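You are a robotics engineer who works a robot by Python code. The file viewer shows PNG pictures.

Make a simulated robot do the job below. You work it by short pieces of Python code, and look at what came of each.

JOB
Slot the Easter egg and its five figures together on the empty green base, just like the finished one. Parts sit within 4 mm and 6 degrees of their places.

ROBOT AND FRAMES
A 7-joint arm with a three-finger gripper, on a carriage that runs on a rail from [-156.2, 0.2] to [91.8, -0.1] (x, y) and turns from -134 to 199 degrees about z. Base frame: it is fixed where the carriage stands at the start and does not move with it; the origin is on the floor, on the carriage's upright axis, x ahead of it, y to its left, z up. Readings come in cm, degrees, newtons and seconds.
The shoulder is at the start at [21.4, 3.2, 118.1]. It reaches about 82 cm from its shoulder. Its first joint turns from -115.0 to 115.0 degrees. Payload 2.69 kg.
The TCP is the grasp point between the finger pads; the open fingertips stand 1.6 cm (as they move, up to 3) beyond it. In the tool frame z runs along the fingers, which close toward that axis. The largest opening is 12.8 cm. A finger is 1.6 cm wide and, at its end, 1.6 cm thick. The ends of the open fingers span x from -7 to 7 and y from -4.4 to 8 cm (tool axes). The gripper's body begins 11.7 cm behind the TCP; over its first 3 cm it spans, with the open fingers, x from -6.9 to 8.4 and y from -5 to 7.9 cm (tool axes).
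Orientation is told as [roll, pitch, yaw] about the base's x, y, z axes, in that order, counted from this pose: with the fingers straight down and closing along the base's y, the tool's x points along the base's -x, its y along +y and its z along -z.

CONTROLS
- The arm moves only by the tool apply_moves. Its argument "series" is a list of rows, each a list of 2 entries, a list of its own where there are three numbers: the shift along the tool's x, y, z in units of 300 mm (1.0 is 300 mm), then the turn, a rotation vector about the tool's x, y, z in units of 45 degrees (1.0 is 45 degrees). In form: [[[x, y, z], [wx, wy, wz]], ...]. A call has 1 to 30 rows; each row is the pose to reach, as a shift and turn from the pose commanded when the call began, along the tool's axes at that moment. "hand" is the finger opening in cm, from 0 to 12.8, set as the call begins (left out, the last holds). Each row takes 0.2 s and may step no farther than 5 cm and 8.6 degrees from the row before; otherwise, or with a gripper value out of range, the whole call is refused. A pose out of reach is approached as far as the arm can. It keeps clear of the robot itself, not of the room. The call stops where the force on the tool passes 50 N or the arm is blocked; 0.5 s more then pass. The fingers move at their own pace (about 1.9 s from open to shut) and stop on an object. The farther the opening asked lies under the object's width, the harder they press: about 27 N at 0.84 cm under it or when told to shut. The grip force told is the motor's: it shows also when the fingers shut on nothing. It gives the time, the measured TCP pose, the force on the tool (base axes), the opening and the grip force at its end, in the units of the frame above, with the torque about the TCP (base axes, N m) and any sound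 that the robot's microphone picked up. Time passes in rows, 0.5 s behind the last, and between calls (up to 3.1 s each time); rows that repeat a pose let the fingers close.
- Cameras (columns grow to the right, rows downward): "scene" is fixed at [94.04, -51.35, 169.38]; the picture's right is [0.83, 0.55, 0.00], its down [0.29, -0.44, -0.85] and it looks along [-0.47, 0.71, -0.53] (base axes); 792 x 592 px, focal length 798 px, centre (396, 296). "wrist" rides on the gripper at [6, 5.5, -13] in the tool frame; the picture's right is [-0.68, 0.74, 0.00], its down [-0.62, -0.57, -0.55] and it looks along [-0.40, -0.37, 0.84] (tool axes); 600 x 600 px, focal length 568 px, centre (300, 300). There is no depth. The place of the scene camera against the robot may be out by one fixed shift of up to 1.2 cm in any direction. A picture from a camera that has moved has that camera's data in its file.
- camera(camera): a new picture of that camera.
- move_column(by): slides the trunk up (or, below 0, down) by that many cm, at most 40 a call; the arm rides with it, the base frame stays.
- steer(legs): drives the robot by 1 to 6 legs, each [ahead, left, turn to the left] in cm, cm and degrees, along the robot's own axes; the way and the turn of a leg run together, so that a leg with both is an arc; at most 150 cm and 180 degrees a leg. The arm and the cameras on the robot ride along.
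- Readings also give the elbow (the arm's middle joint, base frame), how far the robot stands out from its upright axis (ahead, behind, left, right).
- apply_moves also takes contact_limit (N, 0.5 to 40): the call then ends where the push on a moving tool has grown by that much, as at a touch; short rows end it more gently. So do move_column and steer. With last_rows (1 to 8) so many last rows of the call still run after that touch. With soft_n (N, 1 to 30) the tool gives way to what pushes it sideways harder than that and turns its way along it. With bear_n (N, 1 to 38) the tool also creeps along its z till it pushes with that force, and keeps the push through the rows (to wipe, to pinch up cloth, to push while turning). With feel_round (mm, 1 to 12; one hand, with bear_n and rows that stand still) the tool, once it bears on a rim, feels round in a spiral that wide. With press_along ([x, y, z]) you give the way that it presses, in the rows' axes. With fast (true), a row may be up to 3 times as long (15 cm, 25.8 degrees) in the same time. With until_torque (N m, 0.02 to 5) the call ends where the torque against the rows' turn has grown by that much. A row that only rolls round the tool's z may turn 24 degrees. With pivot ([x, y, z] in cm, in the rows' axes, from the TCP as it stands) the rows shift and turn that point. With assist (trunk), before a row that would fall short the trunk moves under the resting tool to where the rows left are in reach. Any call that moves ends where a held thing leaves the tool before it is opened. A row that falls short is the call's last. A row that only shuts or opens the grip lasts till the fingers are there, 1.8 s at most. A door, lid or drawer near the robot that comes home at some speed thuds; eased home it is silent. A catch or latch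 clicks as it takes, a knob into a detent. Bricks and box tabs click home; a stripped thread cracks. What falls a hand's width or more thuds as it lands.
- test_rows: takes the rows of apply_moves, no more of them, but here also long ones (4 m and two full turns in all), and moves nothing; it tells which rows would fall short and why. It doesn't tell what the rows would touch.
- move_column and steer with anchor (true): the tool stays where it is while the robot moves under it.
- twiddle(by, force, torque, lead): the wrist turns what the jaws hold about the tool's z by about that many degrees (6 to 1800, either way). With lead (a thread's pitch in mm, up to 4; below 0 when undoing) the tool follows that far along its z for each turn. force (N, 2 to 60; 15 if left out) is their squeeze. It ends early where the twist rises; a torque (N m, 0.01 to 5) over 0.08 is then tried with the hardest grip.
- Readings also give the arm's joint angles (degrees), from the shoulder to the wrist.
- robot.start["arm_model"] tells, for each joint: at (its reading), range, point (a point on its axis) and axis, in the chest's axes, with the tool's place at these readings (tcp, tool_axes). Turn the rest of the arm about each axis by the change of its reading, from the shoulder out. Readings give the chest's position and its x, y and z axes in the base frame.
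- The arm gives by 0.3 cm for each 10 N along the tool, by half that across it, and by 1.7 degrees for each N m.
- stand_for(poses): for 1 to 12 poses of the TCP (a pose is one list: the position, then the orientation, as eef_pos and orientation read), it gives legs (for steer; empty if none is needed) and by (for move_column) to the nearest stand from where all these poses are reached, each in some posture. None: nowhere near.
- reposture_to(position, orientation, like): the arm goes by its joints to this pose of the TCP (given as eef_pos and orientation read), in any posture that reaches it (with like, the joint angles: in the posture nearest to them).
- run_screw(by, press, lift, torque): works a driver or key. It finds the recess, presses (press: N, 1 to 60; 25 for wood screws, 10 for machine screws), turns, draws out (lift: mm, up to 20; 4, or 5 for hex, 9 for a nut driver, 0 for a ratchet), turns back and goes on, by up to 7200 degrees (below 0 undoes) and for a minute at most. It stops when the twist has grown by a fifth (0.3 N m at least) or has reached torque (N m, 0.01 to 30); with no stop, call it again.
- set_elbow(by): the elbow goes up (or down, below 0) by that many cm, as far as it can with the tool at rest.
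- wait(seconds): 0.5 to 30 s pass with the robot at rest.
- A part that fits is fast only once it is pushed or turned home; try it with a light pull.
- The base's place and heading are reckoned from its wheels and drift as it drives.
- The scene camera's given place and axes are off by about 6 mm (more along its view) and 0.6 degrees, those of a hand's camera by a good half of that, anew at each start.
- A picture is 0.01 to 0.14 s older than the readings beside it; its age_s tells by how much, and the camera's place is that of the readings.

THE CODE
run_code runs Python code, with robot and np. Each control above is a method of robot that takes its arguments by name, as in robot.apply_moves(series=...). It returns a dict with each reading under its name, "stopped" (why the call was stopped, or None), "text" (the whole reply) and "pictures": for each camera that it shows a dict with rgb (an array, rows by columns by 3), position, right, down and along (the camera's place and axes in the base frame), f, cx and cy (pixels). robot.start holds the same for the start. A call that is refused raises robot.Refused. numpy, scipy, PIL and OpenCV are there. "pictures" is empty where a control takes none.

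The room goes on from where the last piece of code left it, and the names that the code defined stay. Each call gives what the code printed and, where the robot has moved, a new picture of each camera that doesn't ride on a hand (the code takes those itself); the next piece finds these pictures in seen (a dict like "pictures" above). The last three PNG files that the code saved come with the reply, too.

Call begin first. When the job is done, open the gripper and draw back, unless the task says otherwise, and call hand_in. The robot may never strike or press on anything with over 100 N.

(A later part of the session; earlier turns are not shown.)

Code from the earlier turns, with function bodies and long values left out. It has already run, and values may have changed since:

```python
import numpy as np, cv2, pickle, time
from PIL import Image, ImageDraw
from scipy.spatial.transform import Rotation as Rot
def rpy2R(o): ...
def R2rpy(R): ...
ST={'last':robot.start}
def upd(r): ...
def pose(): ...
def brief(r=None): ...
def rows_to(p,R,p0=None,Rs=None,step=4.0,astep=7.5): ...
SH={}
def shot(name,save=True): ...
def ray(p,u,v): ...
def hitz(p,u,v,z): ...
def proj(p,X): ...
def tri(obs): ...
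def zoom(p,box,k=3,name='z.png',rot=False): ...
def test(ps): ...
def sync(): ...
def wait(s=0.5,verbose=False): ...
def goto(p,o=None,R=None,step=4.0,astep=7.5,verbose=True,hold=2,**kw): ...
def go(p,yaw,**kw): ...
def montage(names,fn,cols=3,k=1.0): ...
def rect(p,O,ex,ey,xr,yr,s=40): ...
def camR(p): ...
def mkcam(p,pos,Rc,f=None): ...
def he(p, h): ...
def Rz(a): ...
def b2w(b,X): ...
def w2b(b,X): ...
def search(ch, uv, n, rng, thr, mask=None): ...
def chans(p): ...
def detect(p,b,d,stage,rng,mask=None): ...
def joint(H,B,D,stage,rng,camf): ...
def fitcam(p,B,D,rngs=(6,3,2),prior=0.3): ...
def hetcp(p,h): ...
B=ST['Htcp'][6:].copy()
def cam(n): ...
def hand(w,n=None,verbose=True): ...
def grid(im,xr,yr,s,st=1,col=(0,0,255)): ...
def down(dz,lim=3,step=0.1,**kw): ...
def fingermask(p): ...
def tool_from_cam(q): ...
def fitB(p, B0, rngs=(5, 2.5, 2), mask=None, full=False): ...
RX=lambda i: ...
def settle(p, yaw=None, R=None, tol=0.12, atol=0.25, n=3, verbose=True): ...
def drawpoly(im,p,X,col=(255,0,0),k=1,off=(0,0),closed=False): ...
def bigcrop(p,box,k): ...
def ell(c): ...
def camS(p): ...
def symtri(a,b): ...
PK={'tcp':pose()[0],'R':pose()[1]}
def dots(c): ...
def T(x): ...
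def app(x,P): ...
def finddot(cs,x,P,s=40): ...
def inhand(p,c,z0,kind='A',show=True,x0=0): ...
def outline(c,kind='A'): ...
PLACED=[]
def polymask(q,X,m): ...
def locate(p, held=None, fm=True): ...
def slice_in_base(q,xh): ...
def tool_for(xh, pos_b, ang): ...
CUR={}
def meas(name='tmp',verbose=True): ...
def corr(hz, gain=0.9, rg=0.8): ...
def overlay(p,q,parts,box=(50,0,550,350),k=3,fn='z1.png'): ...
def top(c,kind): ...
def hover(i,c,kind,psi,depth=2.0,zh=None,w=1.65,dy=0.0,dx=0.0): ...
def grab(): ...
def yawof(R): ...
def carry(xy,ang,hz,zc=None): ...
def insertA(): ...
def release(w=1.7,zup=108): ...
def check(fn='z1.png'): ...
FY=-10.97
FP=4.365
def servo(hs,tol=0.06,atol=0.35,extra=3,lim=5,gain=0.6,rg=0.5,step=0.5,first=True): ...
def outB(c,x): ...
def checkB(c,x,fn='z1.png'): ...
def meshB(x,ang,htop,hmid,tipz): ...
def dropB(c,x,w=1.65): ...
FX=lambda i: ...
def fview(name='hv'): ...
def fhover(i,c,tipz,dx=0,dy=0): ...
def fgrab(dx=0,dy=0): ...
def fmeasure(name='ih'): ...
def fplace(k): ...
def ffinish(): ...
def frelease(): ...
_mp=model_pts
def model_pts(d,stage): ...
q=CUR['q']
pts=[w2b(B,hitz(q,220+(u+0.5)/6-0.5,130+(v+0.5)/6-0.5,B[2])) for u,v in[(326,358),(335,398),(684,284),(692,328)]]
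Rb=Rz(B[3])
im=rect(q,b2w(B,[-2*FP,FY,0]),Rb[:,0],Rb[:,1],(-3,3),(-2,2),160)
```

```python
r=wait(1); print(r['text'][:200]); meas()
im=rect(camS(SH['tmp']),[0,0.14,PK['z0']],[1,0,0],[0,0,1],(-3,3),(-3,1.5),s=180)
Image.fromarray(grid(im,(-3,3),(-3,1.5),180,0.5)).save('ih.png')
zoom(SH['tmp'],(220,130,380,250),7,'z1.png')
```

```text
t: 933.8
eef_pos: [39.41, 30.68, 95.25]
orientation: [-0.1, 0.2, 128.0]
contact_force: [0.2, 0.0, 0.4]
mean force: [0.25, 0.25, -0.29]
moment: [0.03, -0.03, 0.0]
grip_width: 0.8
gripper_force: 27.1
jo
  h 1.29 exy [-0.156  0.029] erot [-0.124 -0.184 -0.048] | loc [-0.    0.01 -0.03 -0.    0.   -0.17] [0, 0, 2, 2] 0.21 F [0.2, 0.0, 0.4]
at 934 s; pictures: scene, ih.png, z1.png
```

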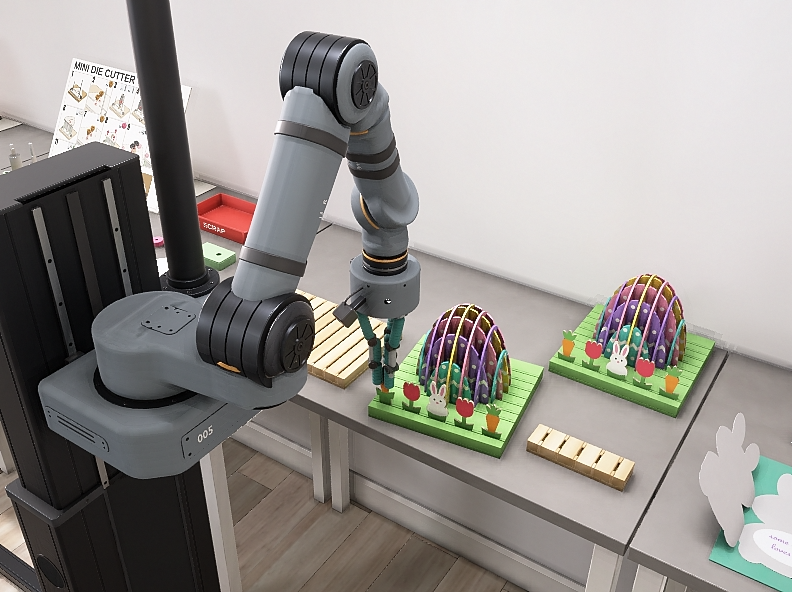

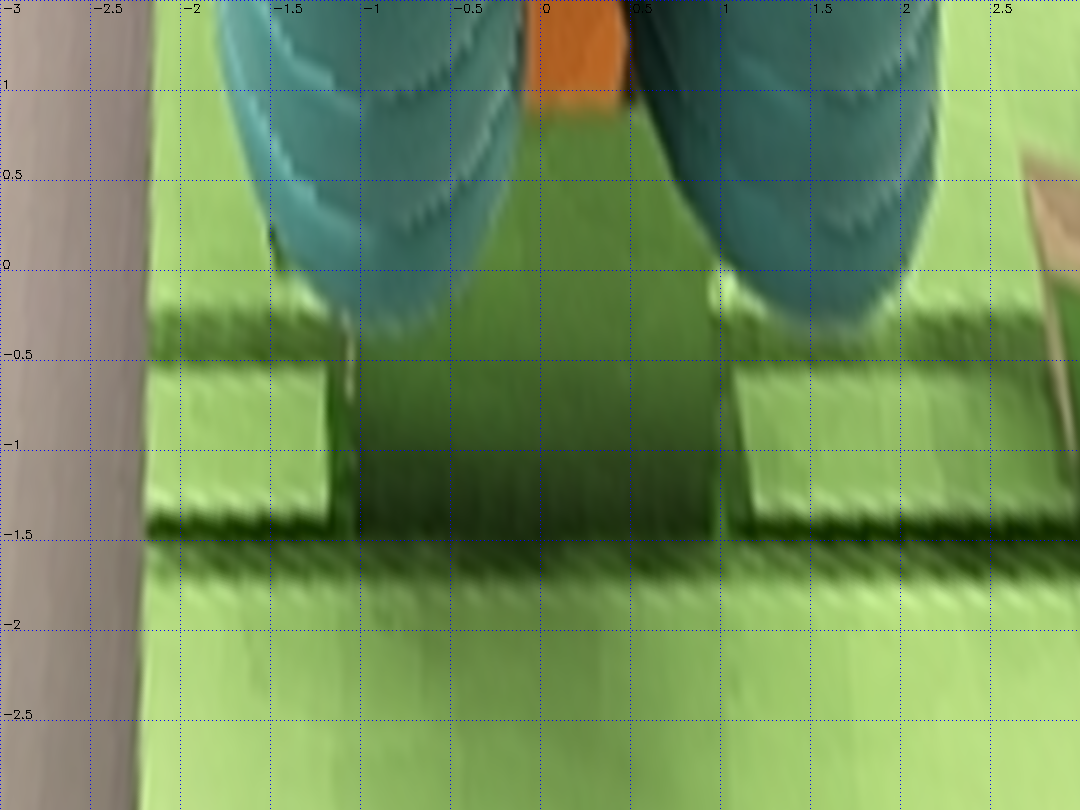

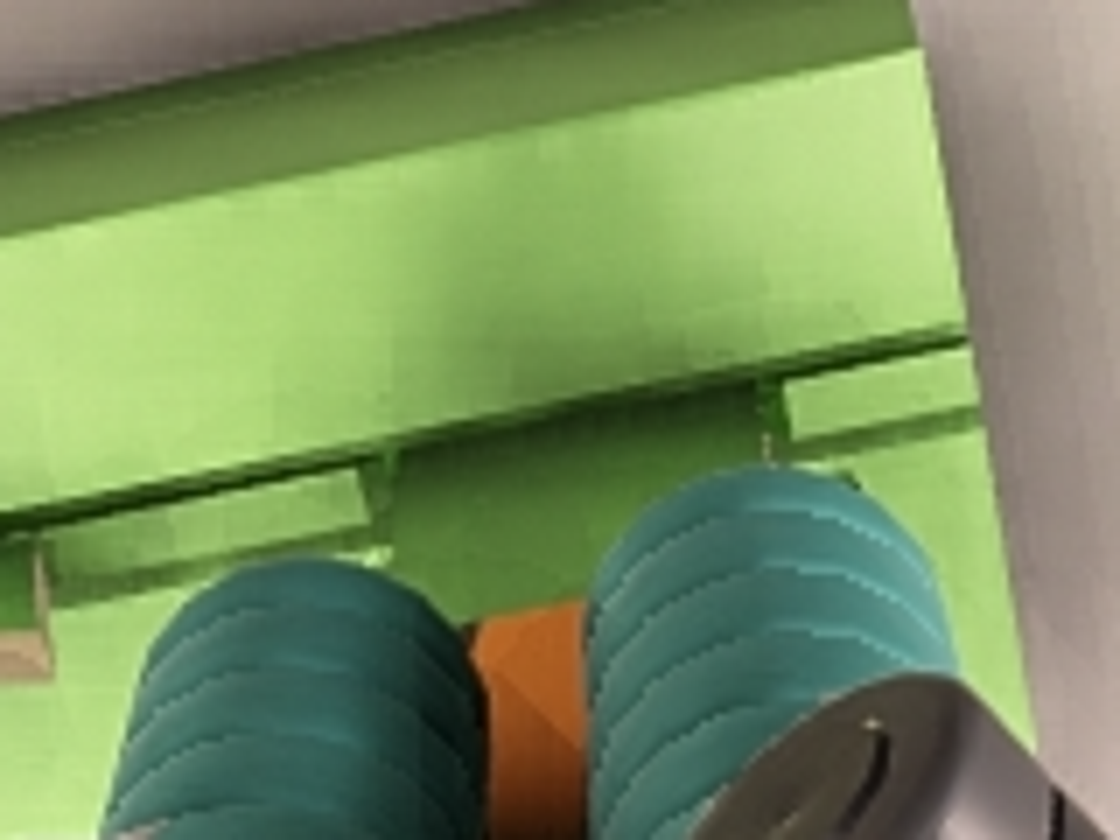

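```python
pc,Rc=ST['cmd']; goto(pc+Rz(B[3])@[0.09,0,0],R=Rc,hold=2); meas()
r=down(0.5,lim=5,step=0.06); meas()
if not r['stopped']:
    r=down(CUR['s'][2]+0.3,lim=4,step=0.1); meas()
zoom(SH['tmp'],(220,130,380,250),7,'z1.png')
```

```text
t 934.4 pos [39.41, 30.68, 95.25] ori [-0.1, 0.2, 128.0] F [0.0, 0.8, -0.3] M [0.04, -0.01, 0.03] w 0.8 gf 26.9 stop None
  h 1.29 exy [-0.155  0.029] erot [-0.124 -0.184 -0.042] | loc [-0.    0.01 -0.02 -0.    0.   -0.16] [0, 0, 2, 2] 0.22 F [0.0, 0.8, -0.3]
t 936.4 pos [39.47, 30.7, 94.86] ori [-0.1, 0.2, 128.0] F [-1.0, -0.2, 0.2] M [-0.04, -0.01, -0.02] w 0.8 gf 27.1 stop None
  h 0.89 exy [-0.099  0.037] erot [-0.124 -0.184 -0.074] | loc [-0.    0.   -0.03 -0.    0.   -0.2 ] [0, 0, 2, 2] 0.2 F [-1.0, -0.2, 0.2]
t 939.0 pos [39.63, 30.78, 94.03] ori [-0.1, 0.2, 128.0] F [-0.7, -0.5, 0.2] M [0.02, -0.02, -0.01] w 0.8 gf 27.1 stop stopped in row 11: the force on the tool changed by as much as was asked; the commanded pose now lies on the row's line, as far along as the tool got
numpy/_core/fromnumeric.py:3860: RuntimeWarning: Mean of empty slice.
  return _methods._mean(a, axis=axis, dtype=dtype,
numpy/_core/_methods.py:144: RuntimeWarning: invalid value encountered in scalar divide
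  ret = ret.dtype.type(ret / rcount)
  h 0.09 exy [0.108 0.061] erot [-0.123 -0.187  0.121] | loc [0. 0. 0. 0. 0. 0.] [0, 0, 0, 0] nan F [-0.7, -0.5, 0.2]
at 939 s; pictures: scene, z1.png
```

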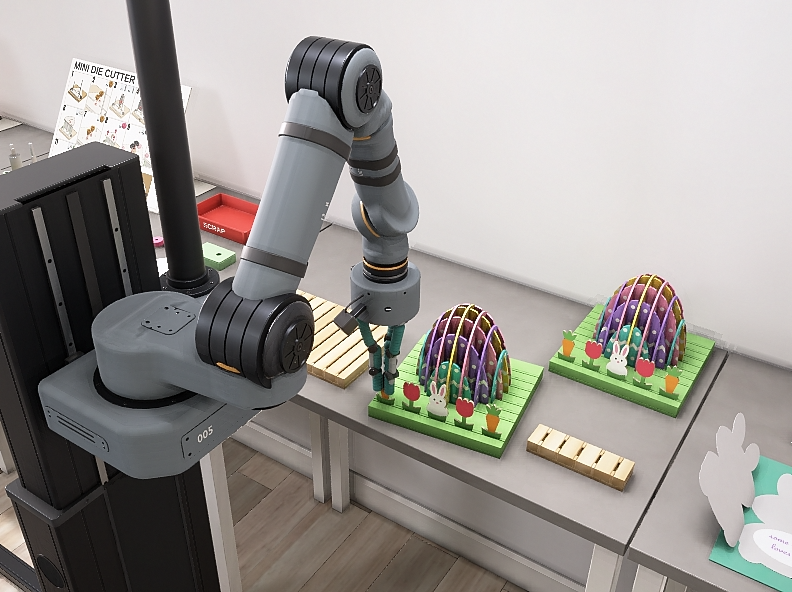

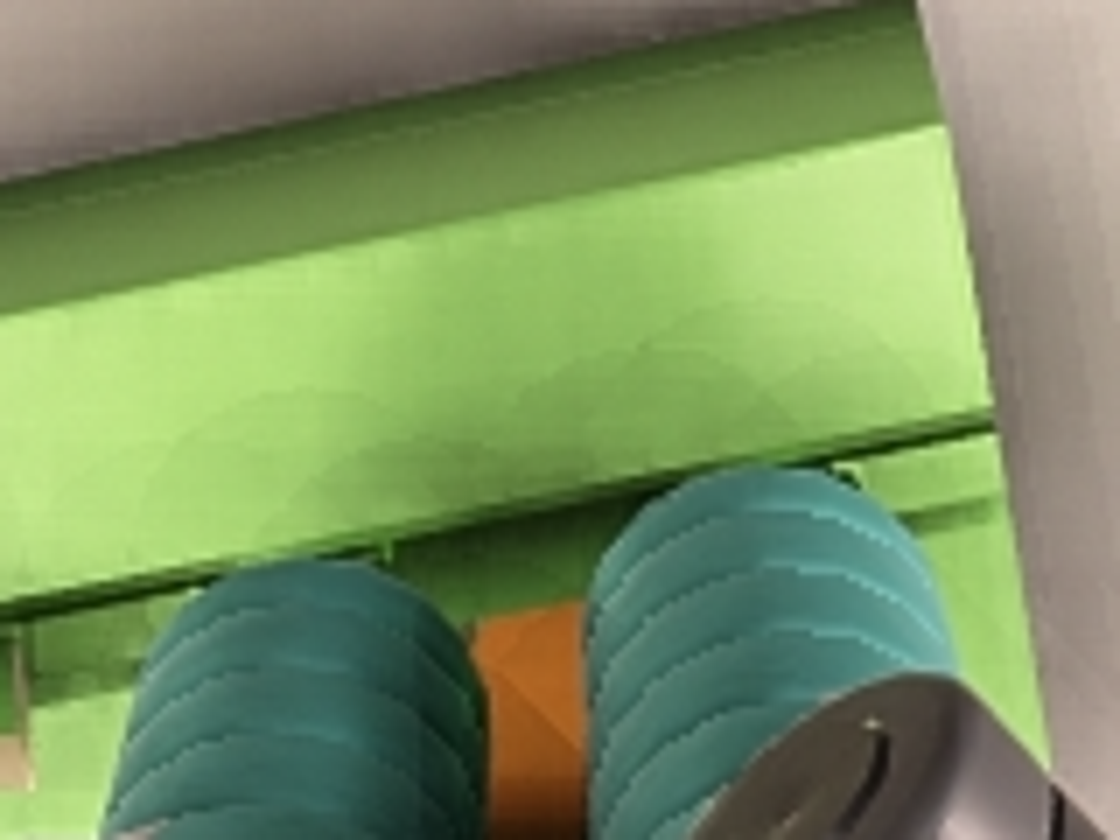

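```python
print(frelease())
pc,Rc=ST['cmd']; goto([pc[0],pc[1],108],R=Rc,verbose=False)
go([46,28,108],140.4,hand=12.8,hold=6,verbose=False)
Rf=Rz(B[3])@Rot.from_euler('x',22,degrees=True).as_matrix()@rpy2R([0,0,132.5])
P=b2w(B,[-0.7,-22.3,0]); r=goto([P[0],P[1],104],R=Rf,hold=4); shot('e0',False)
go([46,28,109],140.4,verbose=False)
P=b2w(B,[-8,0,0]); go([P[0],P[1],107],50.4,hold=4,verbose=False); shot('e1',False)
go([46,42,109],140,verbose=False)
P=b2w(B,[8,0,0]); r=go([P[0],P[1],107],212,hold=4); shot('e2',False)
montage([np.ascontiguousarray(SH[n]['rgb'][::-1,::-1]) for n in('e0','m2')],'z2.png',cols=2)
Image.open('z2.png').resize((1920,960),Image.BICUBIC).save('z2.png')
ims=[]
for n,x,c in(('e1',-6.3,'teal'),('e1',-4.2,'purple'),('e2',6.3,'teal'),('e2',4.2,'purple')):
    q,h,nn,e=locate(SH[n]); print(n,h,nn,e); Rb=Rz(B[3])
    im=rect(q,b2w(B,[x+0.15*np.sign(x),0,0]),Rb[:,1],Rb[:,2],(-8,8),(-1,14),40).copy()
    f=lambda P:np.round(np.stack([(np.array(P)[:,0]+8)*40,(14-np.array(P)[:,-1])*40],1)).astype(np.int32)
    cv2.polylines(im,[f(ell(c))],True,(255,0,0),1)
    for u in f(dots(c)): cv2.circle(im,tuple(int(v) for v in u),3,(0,0,255),-1)
    ims.append(im)
montage(ims,'mo1.png',cols=2)
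```

```text
t 940.2 pos [39.63, 30.78, 94.03] ori [-0.1, 0.2, 128.0] F [0.3, 0.4, 0.1] M [-0.01, -0.02, 0.01] w 1.72 gf 0.0 stop None
t 943.6 pos [39.61, 30.69, 98.23] ori [-0.1, 0.2, 128.0] F [-0.2, 0.5, -0.1] M [0.0, 0.01, 0.01] w 1.72 gf 0.0 stop None
True
t 948.6 pos [48.87, 20.87, 103.84] ori [-15.3, -16.1, 142.2] F [-0.1, 0.9, 0.4] M [0.01, 0.01, -0.05] w 12.78 gf 0.1 stop None
t 959.3 pos [54.56, 44.09, 106.92] ori [0.1, 0.2, -148.1] F [-0.1, 0.6, -0.8] M [-0.05, -0.02, -0.03] w 12.78 gf 0.0 stop None
e1 [-0.024  0.119  0.008 -0.002  0.002 -0.034] [51, 0, 86, 86] 0.24477612387967648
e1 [-0.024  0.119  0.008 -0.002  0.002 -0.034] [51, 0, 86, 86] 0.24477612387967648
e2 [-0.105 -0.129 -0.022 -0.021 -0.004  0.033] [40, 0, 92, 93] 0.27698415024991263
e2 [-0.105 -0.129 -0.022 -0.021 -0.004  0.033] [40, 0, 92, 93] 0.27698415024991263
at 959 s; pictures: scene, z1.png, z2.png, mo1.png
```

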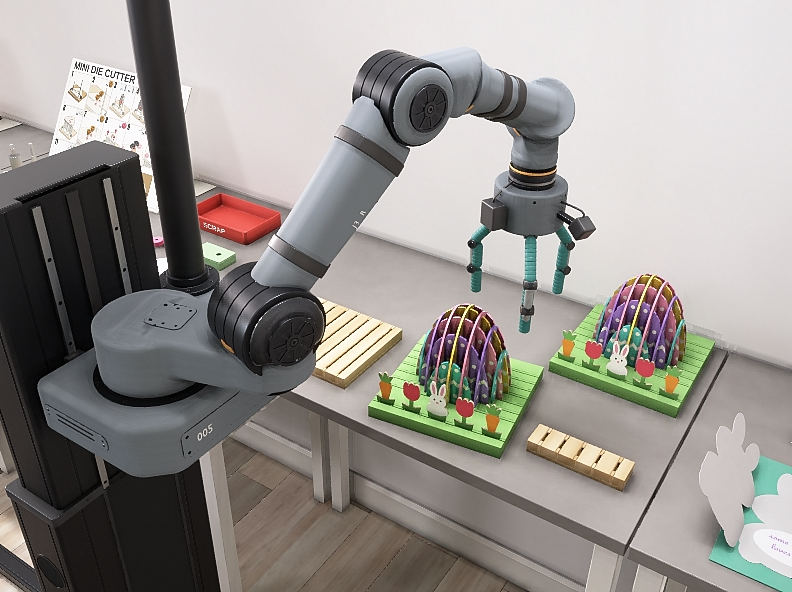

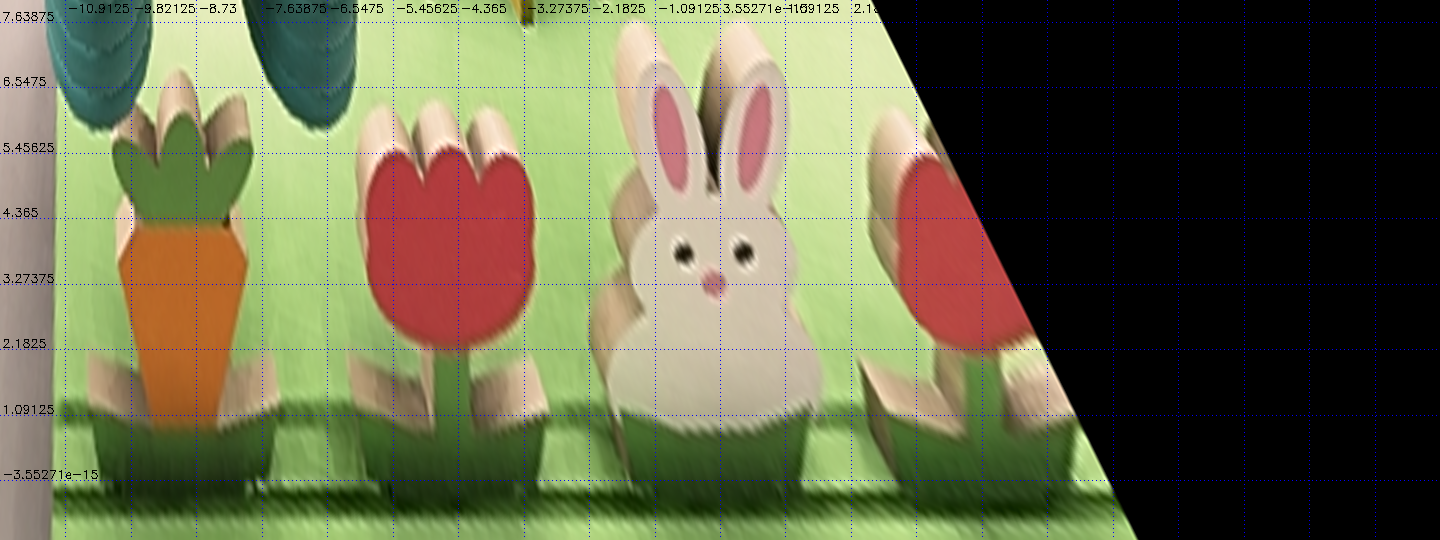

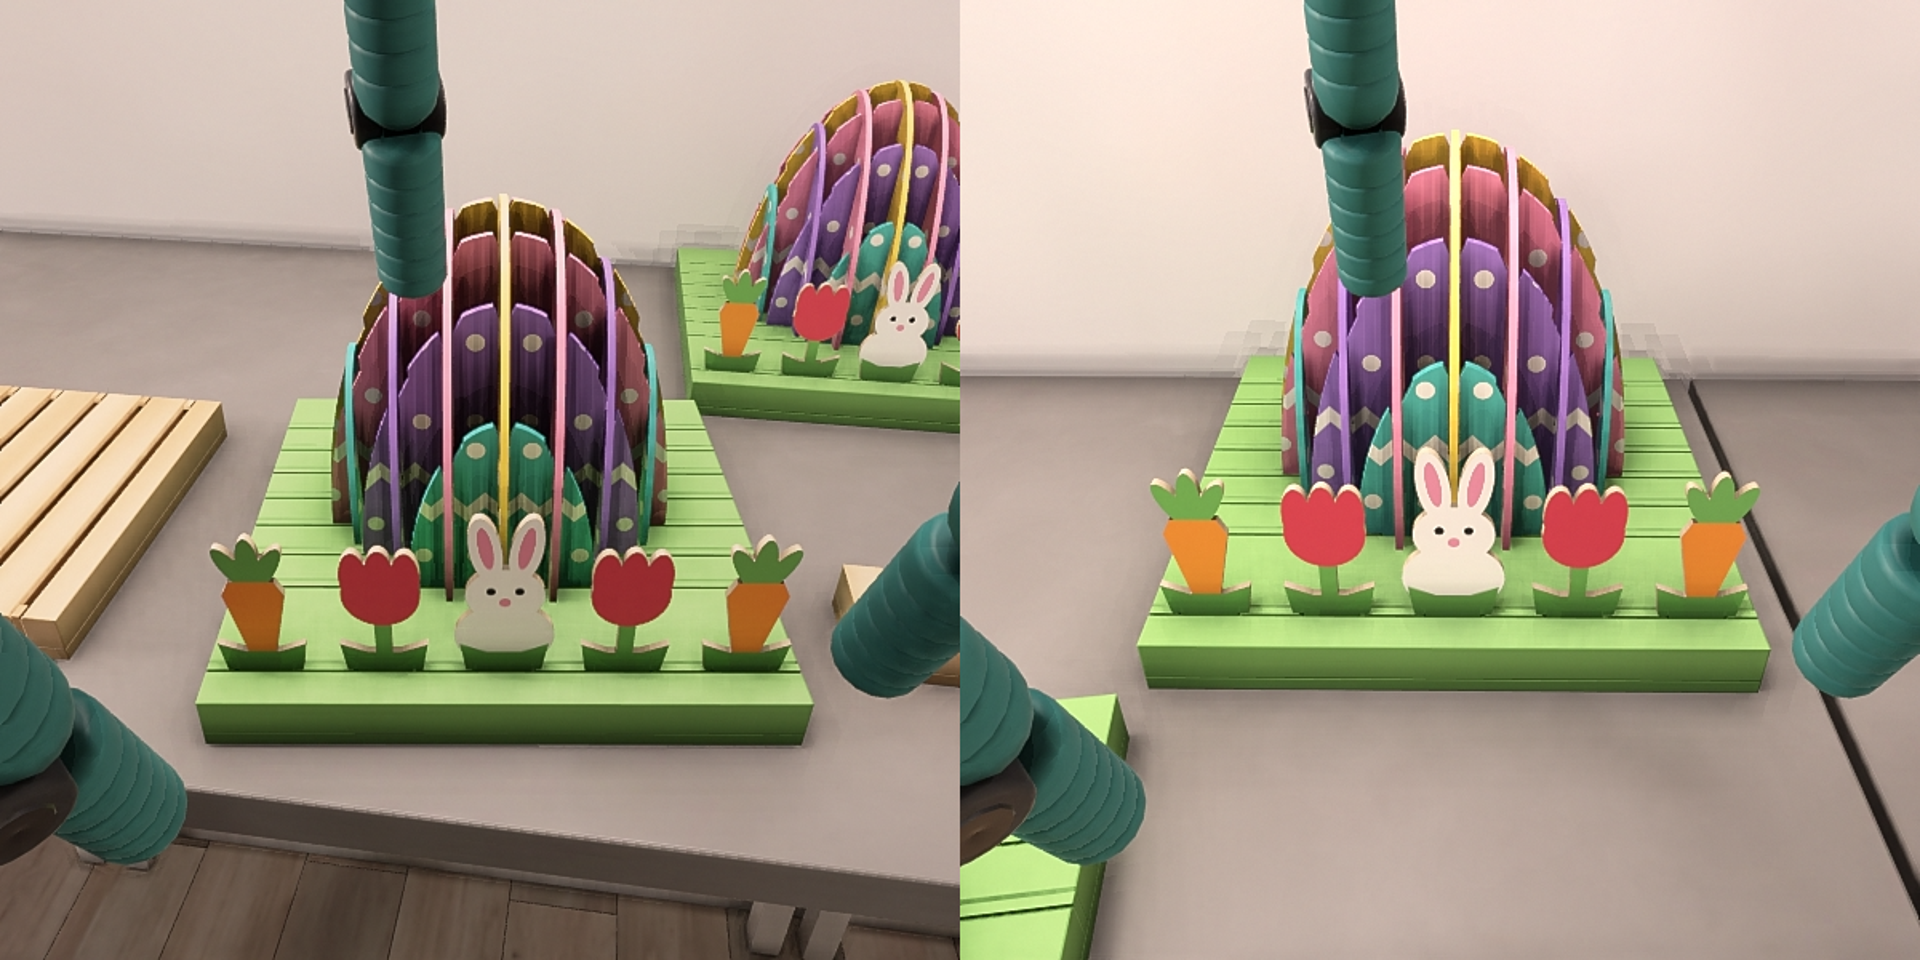

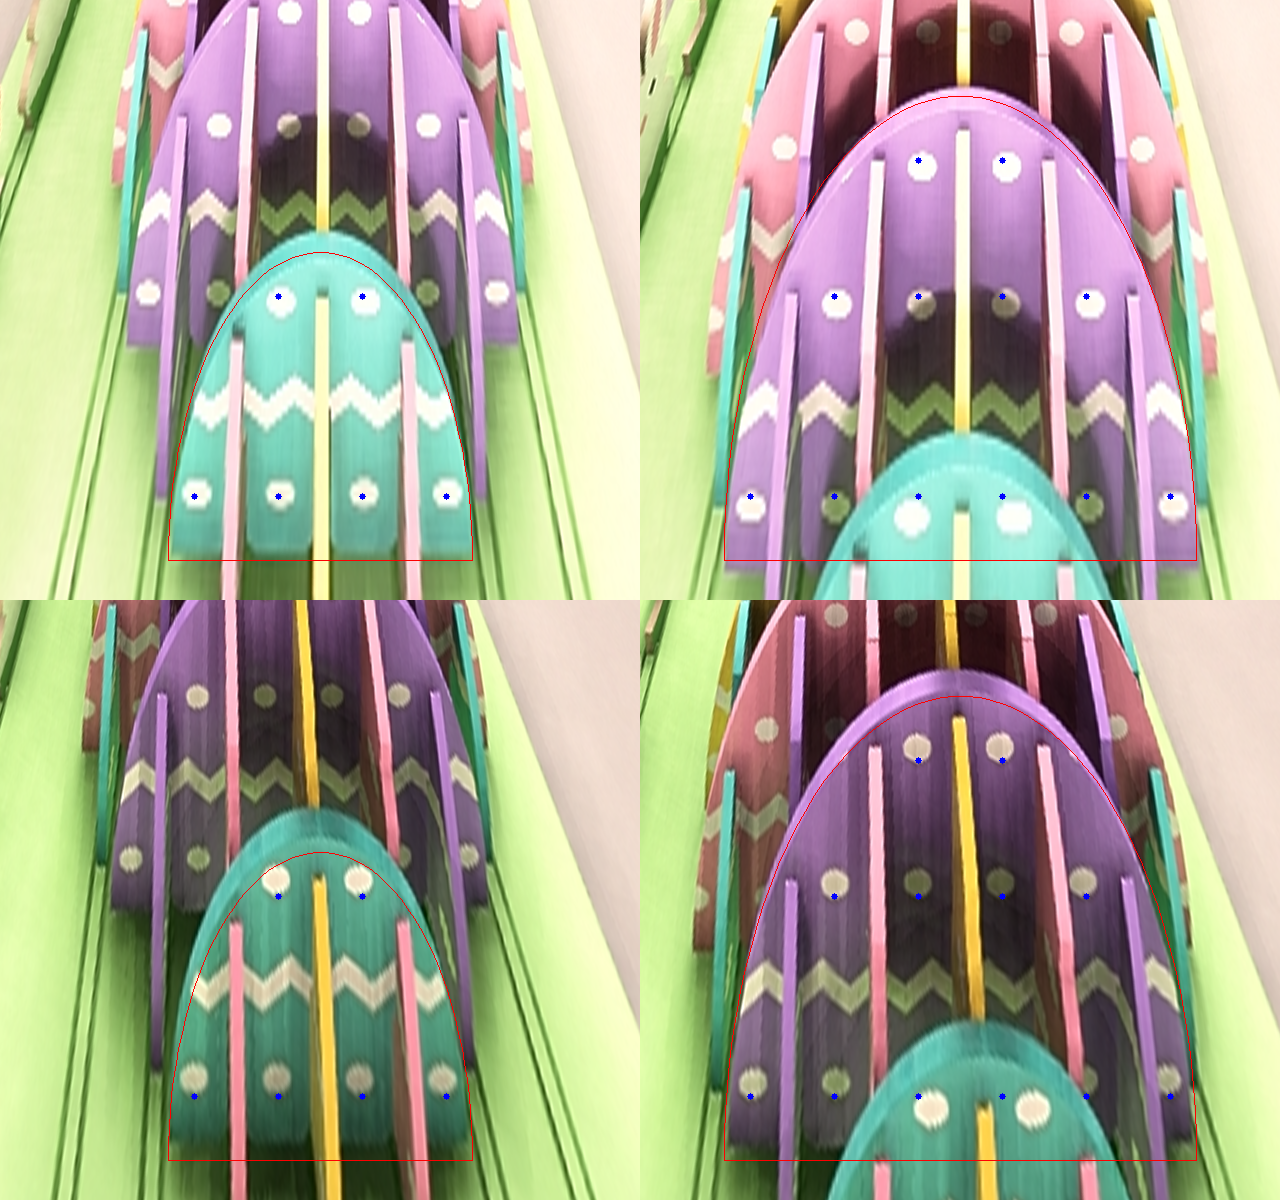

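```python
q,h,nn,e=locate(SH['e0']); print(h,nn,e)
box=(170,200,410,490); k=5
im=bigcrop(SH['e0'],box,k)
for X in PLACED:
    if np.ptp(X[:,0])<0.01:
        drawpoly(im,q,b2w(B,X+[0.15*np.sign(X[0,0]+1e-6),0,0]),k=k,off=box[:2])
Image.fromarray(im[::-1,::-1]).save('z1.png')
# a more level view from the right side, where heights show directly
go([56,44,110],160,verbose=False)
Rs2=Rz(B[3])@Rot.from_euler('y',25,degrees=True).as_matrix()@rpy2R([0,0,222.5-20])
Rs2=Rz(B[3]+70)@Rot.from_euler('x',25,degrees=True).as_matrix()@rpy2R([0,0,132.5])
P=b2w(B,[15,-5,0]); p0,Rs=ST['cmd']
print(robot.test_rows(series=rows_to([P[0],P[1],104],Rs2,p0,Rs))['text'])
```

```text
[-0.136 -0.071  0.064  0.009  0.182  0.118] [73, 0, 37, 32] 0.16003042374722895
would fall short: row 6, 7, 8 (row 6: joint 7 at its end (1 is at the shoulder); short by 0.4 cm and 2.0 degrees; another posture of the arm reaches the last pose; with assist the robot looks for a place from which the rows are in reach)
at 961 s; pictures: scene, z1.png
```

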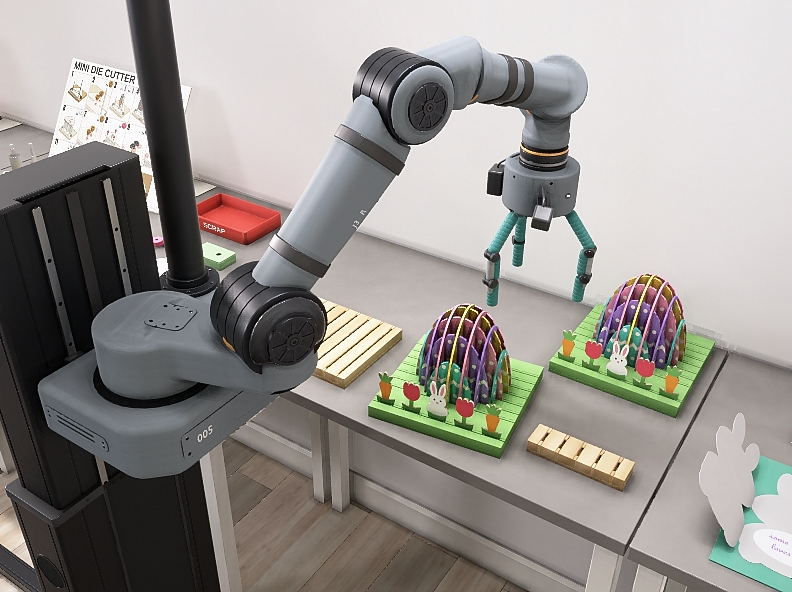

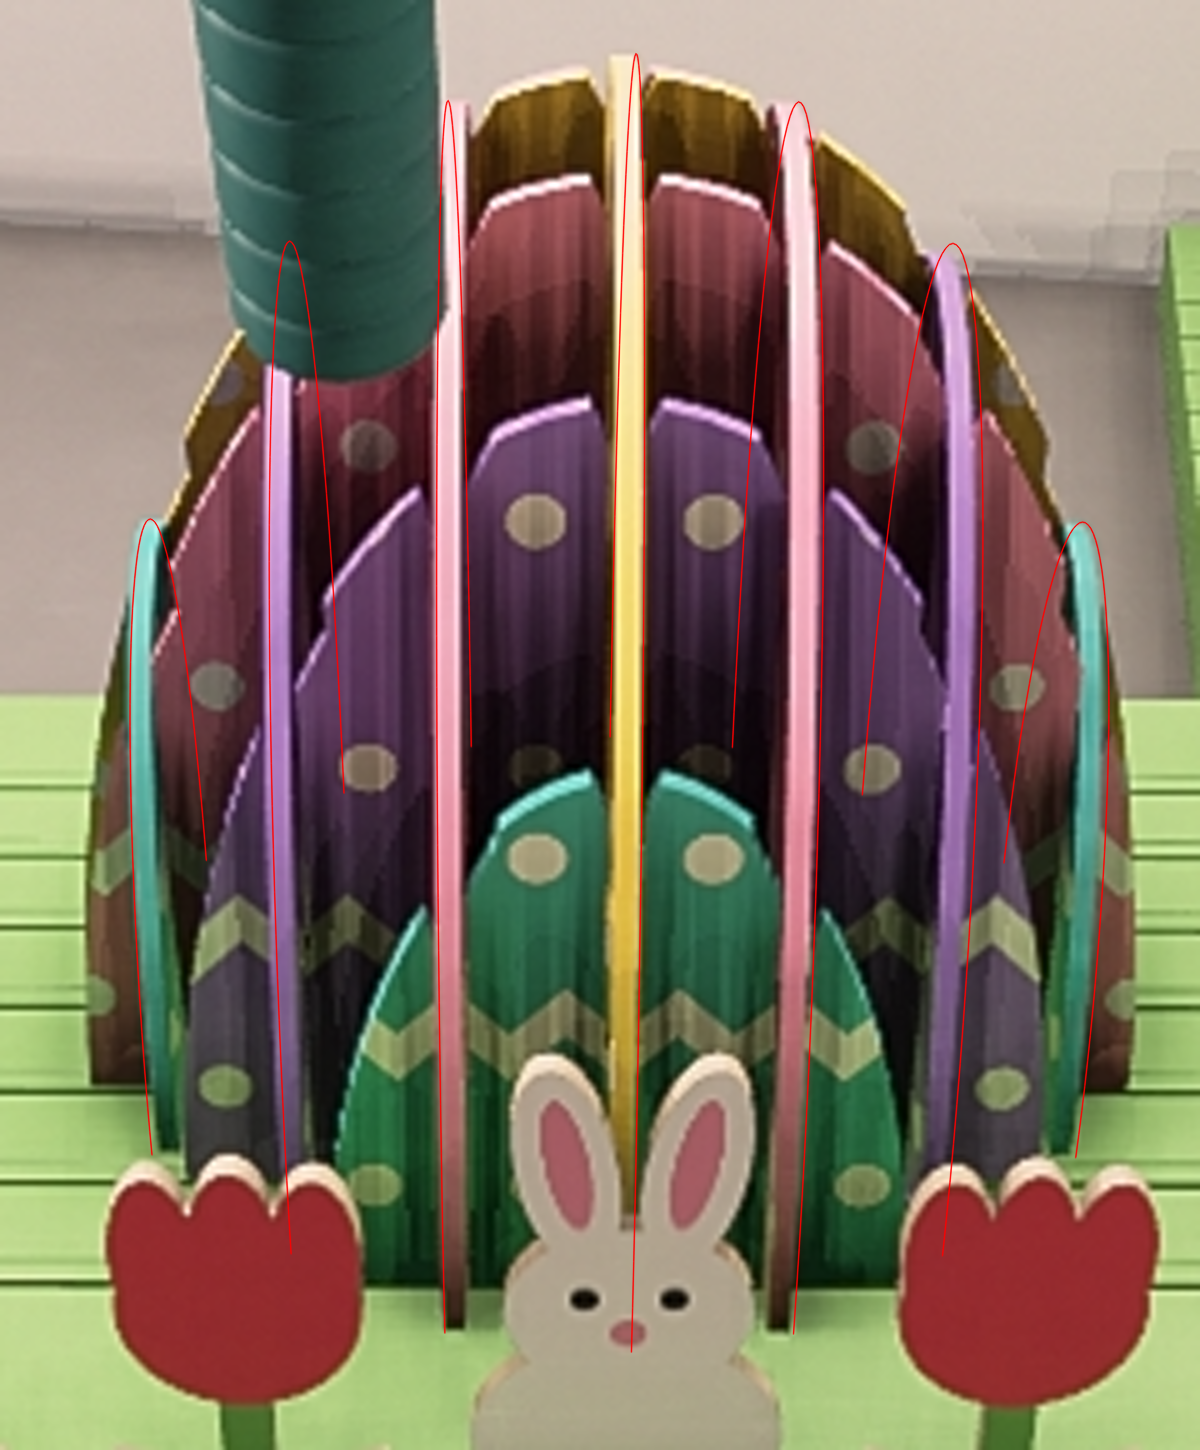

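```python
go([58,30,116],110,verbose=False)
r=go([60,12,116],60,hold=3); r=wait(2,True)
s_=robot.camera(camera='scene')['pictures']['scene']; zoom(s_,(350,255,730,500),4,'z1.png')
```

```text
t 965.3 pos [59.8, 11.78, 115.96] ori [-0.1, -0.1, 59.6] F [0.6, -0.1, -0.5] M [0.01, 0.0, -0.01] w 12.78 gf 0.0 stop None
t 967.3 pos [59.81, 11.83, 115.95] ori [-0.1, -0.1, 59.7] F [0.0, 0.0, 0.8] M [-0.02, 0.0, 0.0] w 12.78 gf 0.1 stop None
at 967 s; pictures: scene, z1.png
```

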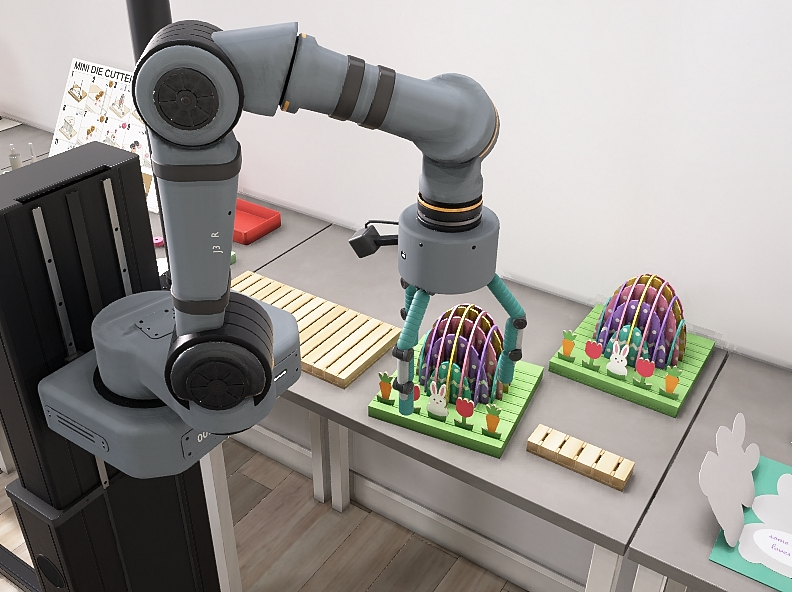

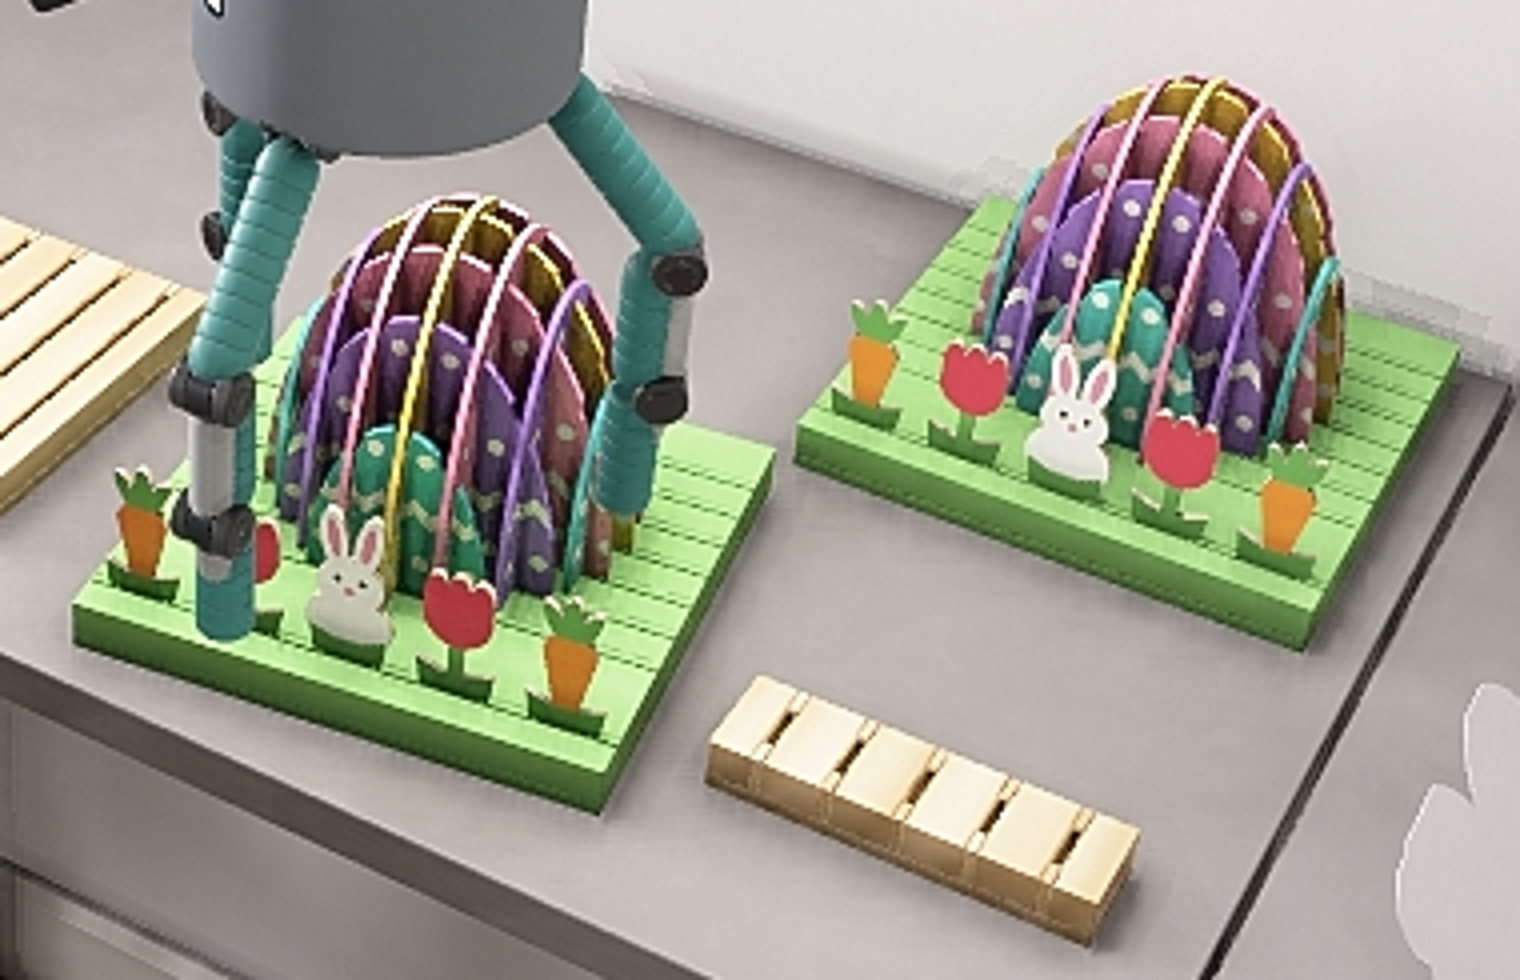

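Request:
hand_in()

```text
Handed in.
```

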